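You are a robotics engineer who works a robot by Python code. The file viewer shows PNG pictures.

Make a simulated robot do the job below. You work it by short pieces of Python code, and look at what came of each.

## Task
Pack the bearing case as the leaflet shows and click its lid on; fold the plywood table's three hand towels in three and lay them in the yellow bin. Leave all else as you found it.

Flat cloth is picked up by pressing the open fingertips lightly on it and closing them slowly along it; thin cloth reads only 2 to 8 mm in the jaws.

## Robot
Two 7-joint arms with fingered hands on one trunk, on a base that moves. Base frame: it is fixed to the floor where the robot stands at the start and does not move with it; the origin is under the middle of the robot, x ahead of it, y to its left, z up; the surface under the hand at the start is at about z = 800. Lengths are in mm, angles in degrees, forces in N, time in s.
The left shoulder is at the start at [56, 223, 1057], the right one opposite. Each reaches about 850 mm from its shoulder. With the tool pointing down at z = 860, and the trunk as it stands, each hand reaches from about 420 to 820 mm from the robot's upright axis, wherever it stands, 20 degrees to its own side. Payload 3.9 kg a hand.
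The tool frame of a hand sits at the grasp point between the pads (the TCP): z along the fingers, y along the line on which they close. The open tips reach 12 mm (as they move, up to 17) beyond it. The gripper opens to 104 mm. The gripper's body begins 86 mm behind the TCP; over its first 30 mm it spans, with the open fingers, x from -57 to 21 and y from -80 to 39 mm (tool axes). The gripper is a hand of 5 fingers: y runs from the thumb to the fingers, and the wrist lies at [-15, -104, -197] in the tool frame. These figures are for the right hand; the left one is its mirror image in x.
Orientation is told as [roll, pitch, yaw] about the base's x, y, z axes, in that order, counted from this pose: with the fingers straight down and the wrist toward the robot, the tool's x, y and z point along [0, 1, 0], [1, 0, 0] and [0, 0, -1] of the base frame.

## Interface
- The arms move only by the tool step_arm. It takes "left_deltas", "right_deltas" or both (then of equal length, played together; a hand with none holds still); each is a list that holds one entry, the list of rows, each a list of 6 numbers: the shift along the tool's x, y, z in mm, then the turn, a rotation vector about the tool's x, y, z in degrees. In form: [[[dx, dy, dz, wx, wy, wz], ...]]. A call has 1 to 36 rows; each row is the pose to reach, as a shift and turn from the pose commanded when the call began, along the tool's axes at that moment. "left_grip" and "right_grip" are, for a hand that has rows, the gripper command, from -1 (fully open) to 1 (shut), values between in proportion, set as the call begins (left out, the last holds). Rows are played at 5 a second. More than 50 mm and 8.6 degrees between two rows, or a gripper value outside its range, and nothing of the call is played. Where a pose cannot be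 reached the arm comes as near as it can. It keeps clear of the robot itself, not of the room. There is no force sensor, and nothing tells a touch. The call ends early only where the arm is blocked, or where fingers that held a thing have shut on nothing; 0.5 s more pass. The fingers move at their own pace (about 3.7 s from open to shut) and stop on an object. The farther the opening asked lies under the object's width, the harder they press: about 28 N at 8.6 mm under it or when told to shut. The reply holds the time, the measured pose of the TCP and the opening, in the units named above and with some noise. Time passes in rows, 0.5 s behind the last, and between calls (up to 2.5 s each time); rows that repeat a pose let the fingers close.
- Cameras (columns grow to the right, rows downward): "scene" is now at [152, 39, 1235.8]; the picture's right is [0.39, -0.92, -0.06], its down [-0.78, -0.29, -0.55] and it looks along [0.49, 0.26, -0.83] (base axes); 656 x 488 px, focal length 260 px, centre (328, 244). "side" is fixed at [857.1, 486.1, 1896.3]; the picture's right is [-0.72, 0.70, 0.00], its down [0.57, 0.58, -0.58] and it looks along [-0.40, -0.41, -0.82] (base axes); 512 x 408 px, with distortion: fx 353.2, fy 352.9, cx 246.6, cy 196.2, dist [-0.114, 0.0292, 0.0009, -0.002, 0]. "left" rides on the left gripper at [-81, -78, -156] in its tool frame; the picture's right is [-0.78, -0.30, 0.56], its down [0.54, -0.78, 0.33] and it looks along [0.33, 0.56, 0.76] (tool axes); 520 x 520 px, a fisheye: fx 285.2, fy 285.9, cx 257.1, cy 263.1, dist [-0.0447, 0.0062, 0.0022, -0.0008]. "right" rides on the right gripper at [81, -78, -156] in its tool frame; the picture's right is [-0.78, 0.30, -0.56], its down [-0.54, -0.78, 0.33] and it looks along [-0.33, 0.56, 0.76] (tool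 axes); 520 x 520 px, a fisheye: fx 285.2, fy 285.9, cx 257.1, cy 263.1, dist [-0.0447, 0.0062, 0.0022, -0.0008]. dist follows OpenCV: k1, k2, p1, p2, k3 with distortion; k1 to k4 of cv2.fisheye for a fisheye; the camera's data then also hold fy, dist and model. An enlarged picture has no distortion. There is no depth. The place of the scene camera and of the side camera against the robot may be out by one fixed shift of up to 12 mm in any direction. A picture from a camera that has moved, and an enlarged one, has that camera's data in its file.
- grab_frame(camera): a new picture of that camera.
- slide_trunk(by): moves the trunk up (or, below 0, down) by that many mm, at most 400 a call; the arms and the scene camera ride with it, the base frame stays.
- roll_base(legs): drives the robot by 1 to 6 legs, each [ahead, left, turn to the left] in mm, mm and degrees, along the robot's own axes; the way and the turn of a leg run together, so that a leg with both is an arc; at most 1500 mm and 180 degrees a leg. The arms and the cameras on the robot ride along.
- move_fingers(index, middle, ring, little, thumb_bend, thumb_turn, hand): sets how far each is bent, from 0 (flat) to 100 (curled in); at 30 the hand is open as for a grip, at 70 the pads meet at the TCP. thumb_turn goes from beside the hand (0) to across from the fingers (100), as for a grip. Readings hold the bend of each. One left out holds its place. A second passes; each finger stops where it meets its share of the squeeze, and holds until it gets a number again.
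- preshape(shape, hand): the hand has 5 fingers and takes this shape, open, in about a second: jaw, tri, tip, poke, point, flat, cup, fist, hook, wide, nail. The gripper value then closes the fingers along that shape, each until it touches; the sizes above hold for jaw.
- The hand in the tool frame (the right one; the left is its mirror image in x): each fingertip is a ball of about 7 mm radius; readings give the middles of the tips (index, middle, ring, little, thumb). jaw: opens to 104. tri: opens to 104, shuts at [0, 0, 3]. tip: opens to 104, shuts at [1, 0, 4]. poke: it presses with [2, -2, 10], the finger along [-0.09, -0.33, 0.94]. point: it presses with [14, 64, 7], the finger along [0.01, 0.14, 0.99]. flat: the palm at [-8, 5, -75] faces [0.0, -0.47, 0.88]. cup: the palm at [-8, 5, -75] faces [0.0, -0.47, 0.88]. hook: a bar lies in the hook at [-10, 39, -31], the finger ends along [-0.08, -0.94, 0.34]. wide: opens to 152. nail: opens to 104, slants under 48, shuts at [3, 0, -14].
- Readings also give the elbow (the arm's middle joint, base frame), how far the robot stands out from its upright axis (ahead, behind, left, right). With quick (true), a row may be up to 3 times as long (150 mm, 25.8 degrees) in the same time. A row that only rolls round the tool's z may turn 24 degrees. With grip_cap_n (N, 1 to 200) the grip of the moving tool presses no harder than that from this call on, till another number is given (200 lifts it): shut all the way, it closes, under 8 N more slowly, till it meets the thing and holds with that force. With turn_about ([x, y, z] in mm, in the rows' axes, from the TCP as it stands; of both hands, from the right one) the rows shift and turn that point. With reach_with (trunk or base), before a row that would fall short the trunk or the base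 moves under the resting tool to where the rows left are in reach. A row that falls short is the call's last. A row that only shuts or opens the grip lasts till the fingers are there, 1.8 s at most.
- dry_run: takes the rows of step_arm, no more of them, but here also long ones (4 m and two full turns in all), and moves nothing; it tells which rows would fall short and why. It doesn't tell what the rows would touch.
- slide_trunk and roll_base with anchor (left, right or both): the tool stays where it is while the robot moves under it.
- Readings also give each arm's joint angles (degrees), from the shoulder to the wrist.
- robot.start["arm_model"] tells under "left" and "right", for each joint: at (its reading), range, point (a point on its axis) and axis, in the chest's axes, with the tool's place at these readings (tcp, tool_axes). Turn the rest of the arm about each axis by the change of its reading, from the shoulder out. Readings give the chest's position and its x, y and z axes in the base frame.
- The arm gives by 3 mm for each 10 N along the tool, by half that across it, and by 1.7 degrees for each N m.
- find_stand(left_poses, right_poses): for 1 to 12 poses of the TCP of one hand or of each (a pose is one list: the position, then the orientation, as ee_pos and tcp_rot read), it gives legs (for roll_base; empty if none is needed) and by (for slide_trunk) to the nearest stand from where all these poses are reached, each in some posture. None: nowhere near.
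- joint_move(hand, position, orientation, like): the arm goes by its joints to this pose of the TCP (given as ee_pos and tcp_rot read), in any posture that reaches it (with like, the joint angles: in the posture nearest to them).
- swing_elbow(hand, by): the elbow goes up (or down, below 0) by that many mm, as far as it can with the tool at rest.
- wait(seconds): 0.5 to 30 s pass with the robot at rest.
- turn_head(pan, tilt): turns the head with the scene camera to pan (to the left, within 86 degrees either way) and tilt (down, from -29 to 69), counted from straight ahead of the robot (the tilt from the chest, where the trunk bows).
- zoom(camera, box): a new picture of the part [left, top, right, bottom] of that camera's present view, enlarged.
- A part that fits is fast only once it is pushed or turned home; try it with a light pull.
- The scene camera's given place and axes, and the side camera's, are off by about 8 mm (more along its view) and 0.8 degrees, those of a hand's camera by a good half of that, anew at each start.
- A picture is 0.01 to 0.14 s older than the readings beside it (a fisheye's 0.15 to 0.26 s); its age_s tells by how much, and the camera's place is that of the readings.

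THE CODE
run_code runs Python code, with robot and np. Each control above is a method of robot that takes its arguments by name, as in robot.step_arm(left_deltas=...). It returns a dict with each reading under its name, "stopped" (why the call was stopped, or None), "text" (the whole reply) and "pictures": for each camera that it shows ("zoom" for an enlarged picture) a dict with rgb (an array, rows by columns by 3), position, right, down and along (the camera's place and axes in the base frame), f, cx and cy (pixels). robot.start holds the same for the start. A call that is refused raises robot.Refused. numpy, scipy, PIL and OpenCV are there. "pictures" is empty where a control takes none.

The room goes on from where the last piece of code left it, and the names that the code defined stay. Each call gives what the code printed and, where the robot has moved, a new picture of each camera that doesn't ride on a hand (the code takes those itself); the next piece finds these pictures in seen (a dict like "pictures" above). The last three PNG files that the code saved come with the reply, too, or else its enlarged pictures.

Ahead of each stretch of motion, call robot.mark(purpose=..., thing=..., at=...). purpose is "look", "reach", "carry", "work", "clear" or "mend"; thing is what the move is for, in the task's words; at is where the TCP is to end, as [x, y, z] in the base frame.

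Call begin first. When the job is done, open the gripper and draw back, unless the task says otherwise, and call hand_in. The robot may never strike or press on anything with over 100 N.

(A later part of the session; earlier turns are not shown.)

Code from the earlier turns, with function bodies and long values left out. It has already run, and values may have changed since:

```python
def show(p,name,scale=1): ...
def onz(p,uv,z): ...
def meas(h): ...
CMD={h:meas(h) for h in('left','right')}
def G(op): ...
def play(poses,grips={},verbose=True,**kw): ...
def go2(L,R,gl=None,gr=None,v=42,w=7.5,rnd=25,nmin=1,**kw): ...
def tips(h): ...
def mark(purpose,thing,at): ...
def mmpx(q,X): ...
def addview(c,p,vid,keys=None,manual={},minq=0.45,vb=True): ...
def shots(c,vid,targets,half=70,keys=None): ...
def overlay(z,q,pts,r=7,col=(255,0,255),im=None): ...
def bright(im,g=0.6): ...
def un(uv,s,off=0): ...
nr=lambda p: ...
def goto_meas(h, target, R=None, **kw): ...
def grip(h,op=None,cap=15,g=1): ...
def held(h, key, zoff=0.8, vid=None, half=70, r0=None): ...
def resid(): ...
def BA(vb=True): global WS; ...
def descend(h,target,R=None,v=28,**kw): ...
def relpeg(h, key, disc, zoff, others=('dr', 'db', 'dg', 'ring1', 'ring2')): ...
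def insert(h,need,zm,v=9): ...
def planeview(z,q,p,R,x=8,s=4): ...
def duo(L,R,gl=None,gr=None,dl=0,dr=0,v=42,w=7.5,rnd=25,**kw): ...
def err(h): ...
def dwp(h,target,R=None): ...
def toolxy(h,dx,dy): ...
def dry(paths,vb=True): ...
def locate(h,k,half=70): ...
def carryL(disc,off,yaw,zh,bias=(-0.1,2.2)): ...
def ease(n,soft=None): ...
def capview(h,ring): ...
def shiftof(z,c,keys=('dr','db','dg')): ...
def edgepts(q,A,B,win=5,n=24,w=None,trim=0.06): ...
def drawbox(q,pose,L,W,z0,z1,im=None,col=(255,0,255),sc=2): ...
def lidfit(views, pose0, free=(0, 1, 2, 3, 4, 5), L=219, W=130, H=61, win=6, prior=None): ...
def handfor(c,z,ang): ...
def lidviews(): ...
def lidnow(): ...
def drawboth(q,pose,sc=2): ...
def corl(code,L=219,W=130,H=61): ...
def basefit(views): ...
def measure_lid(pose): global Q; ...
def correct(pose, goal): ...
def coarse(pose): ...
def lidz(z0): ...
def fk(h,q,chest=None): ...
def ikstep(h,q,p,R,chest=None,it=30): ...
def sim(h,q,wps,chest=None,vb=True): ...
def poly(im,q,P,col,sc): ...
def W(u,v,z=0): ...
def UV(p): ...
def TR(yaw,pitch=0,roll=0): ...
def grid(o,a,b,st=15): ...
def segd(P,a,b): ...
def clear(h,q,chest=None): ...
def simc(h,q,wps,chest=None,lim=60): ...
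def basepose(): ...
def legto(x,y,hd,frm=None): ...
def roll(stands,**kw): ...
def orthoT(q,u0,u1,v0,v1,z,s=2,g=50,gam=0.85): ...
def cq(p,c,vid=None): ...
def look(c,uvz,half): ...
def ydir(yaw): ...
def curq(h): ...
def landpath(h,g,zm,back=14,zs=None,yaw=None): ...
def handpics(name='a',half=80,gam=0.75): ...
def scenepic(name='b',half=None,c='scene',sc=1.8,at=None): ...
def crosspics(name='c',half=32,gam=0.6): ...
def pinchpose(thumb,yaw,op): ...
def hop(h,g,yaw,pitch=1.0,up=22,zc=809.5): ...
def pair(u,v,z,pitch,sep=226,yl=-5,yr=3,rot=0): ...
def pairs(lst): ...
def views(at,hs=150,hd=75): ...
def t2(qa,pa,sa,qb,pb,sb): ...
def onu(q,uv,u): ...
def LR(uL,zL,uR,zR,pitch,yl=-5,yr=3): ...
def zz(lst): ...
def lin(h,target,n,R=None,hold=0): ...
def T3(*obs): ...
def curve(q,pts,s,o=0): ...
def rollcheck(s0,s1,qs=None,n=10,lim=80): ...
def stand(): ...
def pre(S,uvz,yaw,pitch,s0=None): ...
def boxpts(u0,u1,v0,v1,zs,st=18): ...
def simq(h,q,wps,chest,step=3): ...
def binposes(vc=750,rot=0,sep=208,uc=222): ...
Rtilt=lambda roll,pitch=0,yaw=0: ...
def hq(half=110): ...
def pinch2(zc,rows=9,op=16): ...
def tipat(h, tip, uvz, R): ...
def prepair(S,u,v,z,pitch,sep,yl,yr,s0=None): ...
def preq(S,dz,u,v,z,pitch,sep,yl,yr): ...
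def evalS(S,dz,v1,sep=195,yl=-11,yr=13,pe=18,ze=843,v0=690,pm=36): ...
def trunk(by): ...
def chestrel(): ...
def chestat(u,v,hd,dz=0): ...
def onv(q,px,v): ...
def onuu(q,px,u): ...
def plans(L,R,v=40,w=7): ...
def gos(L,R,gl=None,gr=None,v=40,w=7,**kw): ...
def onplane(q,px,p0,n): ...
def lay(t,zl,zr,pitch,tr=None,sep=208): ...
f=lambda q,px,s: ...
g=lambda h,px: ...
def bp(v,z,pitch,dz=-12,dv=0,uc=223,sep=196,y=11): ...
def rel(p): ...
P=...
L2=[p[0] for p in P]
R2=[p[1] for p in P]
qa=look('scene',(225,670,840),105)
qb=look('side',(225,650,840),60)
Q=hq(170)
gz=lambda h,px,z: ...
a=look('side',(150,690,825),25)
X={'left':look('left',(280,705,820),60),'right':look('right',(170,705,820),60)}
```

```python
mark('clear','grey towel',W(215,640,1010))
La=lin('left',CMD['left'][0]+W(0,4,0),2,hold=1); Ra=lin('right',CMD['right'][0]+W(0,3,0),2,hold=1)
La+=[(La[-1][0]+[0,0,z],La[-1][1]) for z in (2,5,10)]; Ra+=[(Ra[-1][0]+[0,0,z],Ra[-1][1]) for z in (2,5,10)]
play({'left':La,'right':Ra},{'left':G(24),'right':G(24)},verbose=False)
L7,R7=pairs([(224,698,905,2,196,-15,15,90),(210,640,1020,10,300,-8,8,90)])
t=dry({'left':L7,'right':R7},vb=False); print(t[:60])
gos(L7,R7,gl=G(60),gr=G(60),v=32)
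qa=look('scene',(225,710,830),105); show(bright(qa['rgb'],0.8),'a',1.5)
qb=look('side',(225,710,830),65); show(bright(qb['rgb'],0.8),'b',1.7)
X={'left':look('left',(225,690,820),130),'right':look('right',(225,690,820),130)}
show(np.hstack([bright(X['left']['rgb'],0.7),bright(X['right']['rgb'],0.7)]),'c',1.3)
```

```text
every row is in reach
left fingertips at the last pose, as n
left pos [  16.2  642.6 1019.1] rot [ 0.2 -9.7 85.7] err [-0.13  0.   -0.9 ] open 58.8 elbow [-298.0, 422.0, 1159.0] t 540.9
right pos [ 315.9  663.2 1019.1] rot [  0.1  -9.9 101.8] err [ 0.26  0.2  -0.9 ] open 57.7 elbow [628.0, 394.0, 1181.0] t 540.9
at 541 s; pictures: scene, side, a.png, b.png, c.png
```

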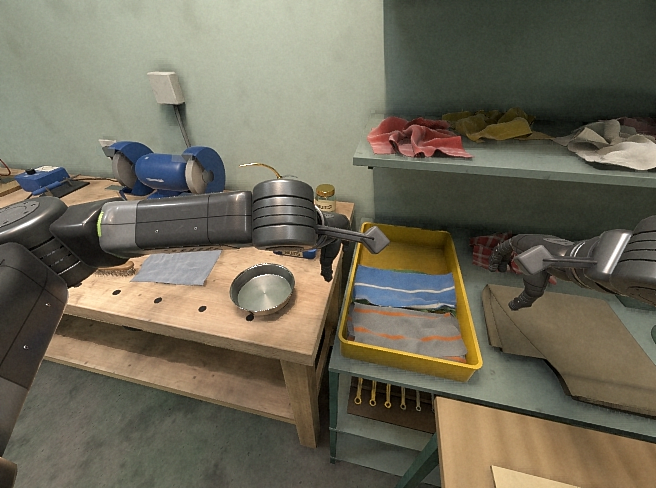

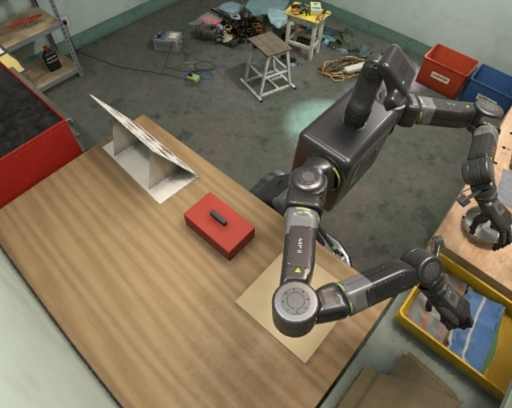

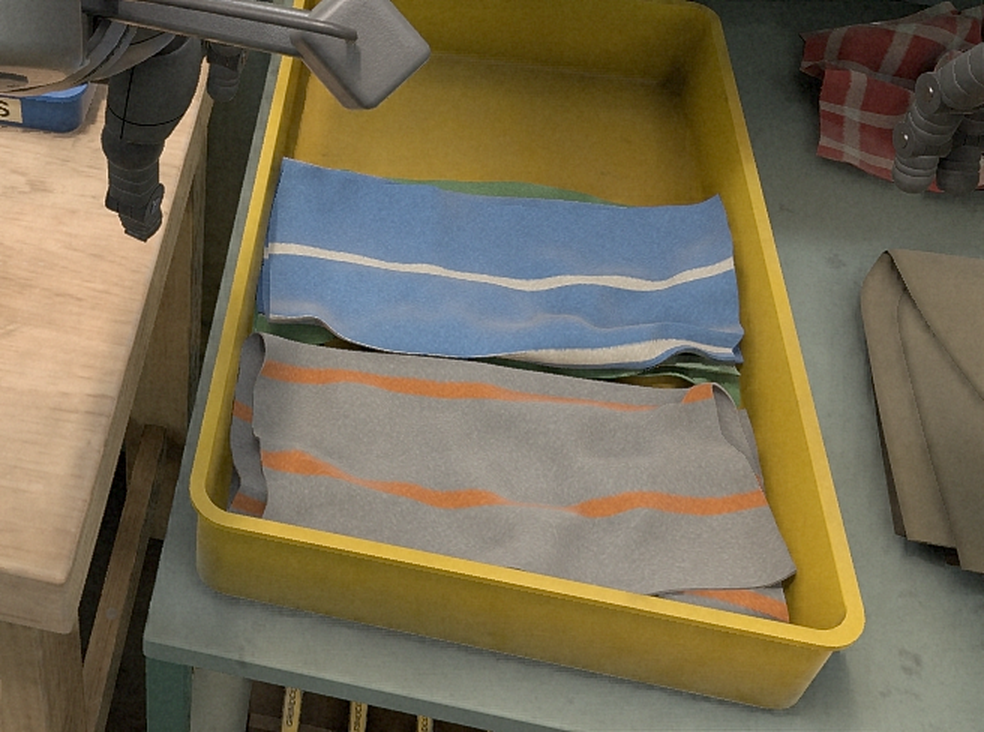

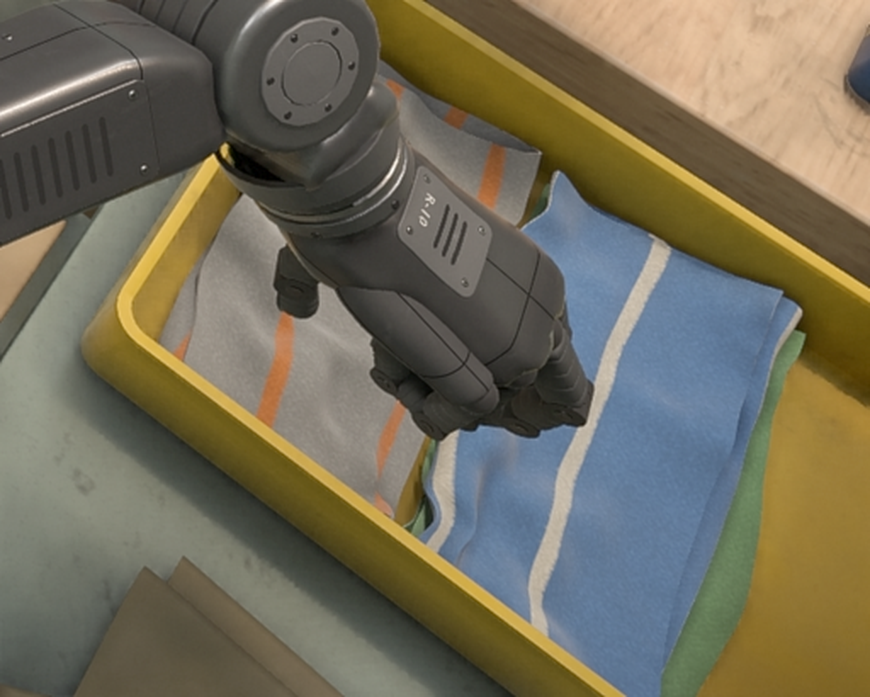

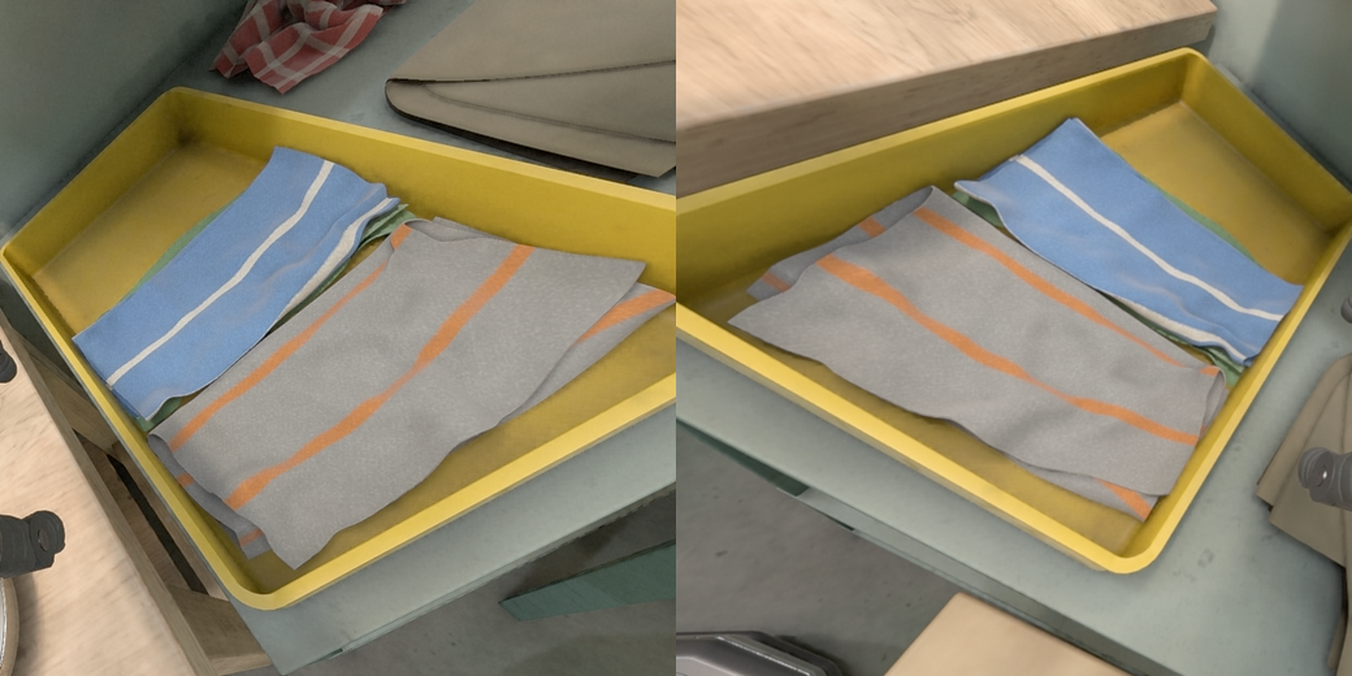

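```python
print('far L');T3((X['left'],(148,432),1.3,0),(X['right'],(933,185),1.3,676),(qa,(260,334),1.5,0))
print('far R');T3((X['left'],(405,222),1.3,0),(X['right'],(1215,367),1.3,676),(qa,(712,383),1.5,0))
print('top corner L');T3((X['left'],(296,568),1.3,0),(X['right'],(727,322),1.3,676))
print('top corner R');T3((X['left'],(645,261),1.3,0),(X['right'],(1170,494),1.3,676),(qa,(796,572),1.5,0))
print('low fold L');T3((X['left'],(248,558),1.3,0),(X['right'],(747,293),1.3,676))
print('mid far',UV(onz(qa,un((480,360),1.5,0),828)).round(),'mid near',UV(onz(X['left'],un((470,440),1.3,0),812)).round())
a=look('side',(480,-65,850),45); b=look('side',(600,0,830),200)
show(bright(a['rgb'],0.85),'a',1.5); show(bright(b['rgb'],0.85),'b',1.7)
print('board',[UV(onz(cq(seen['side'],'side'),np.array(p,float),809)).round()[:2] for p in [(237,301),(307,361)]])
```

```text
far L
[100.  697.7 838.5] [3.1, 2.3, 5.0]
far R
[329.4 713.4 836.9] [1.7, 3.6, 5.1]
top corner L
[116.4 578.5 828.8] [0.5, 0.5]
top corner R
[355.8 617.1 830.8] [0.6, 2.6, 3.0]
low fold L
[ 96.1 597.9 809.1] [0.0, 0.0]
mid far [220. 709. 828.] mid near [238. 592. 812.]
board [array([632., 160.]), array([629., 437.])]
at 541 s; pictures: a.png, b.png
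```

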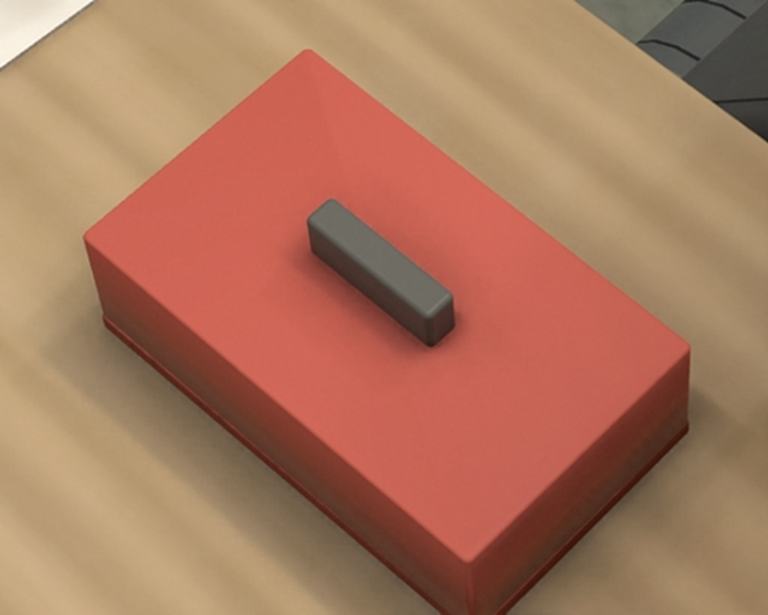

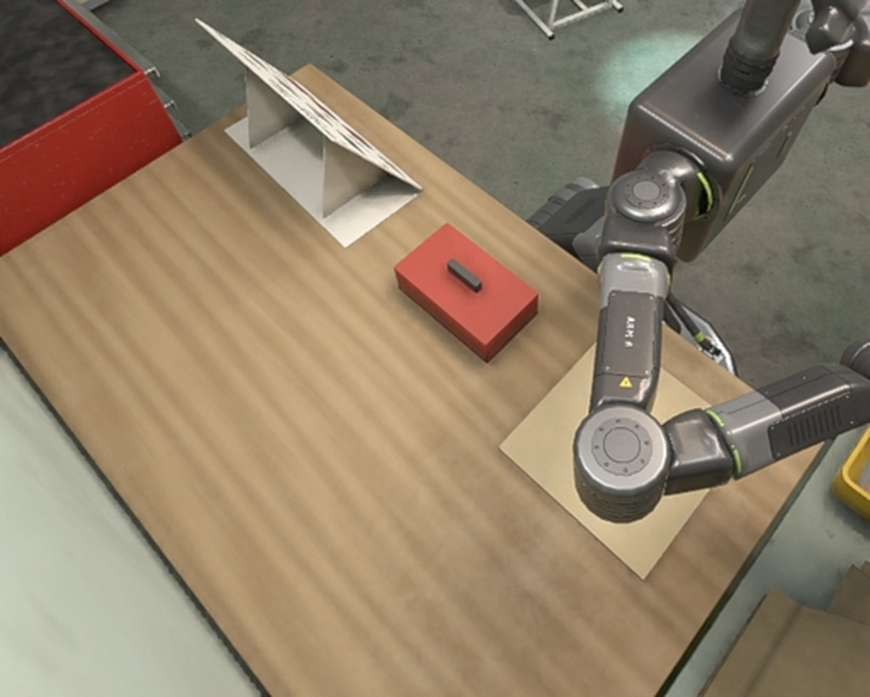

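Request:
hand_in()

```text
Handed in.
```

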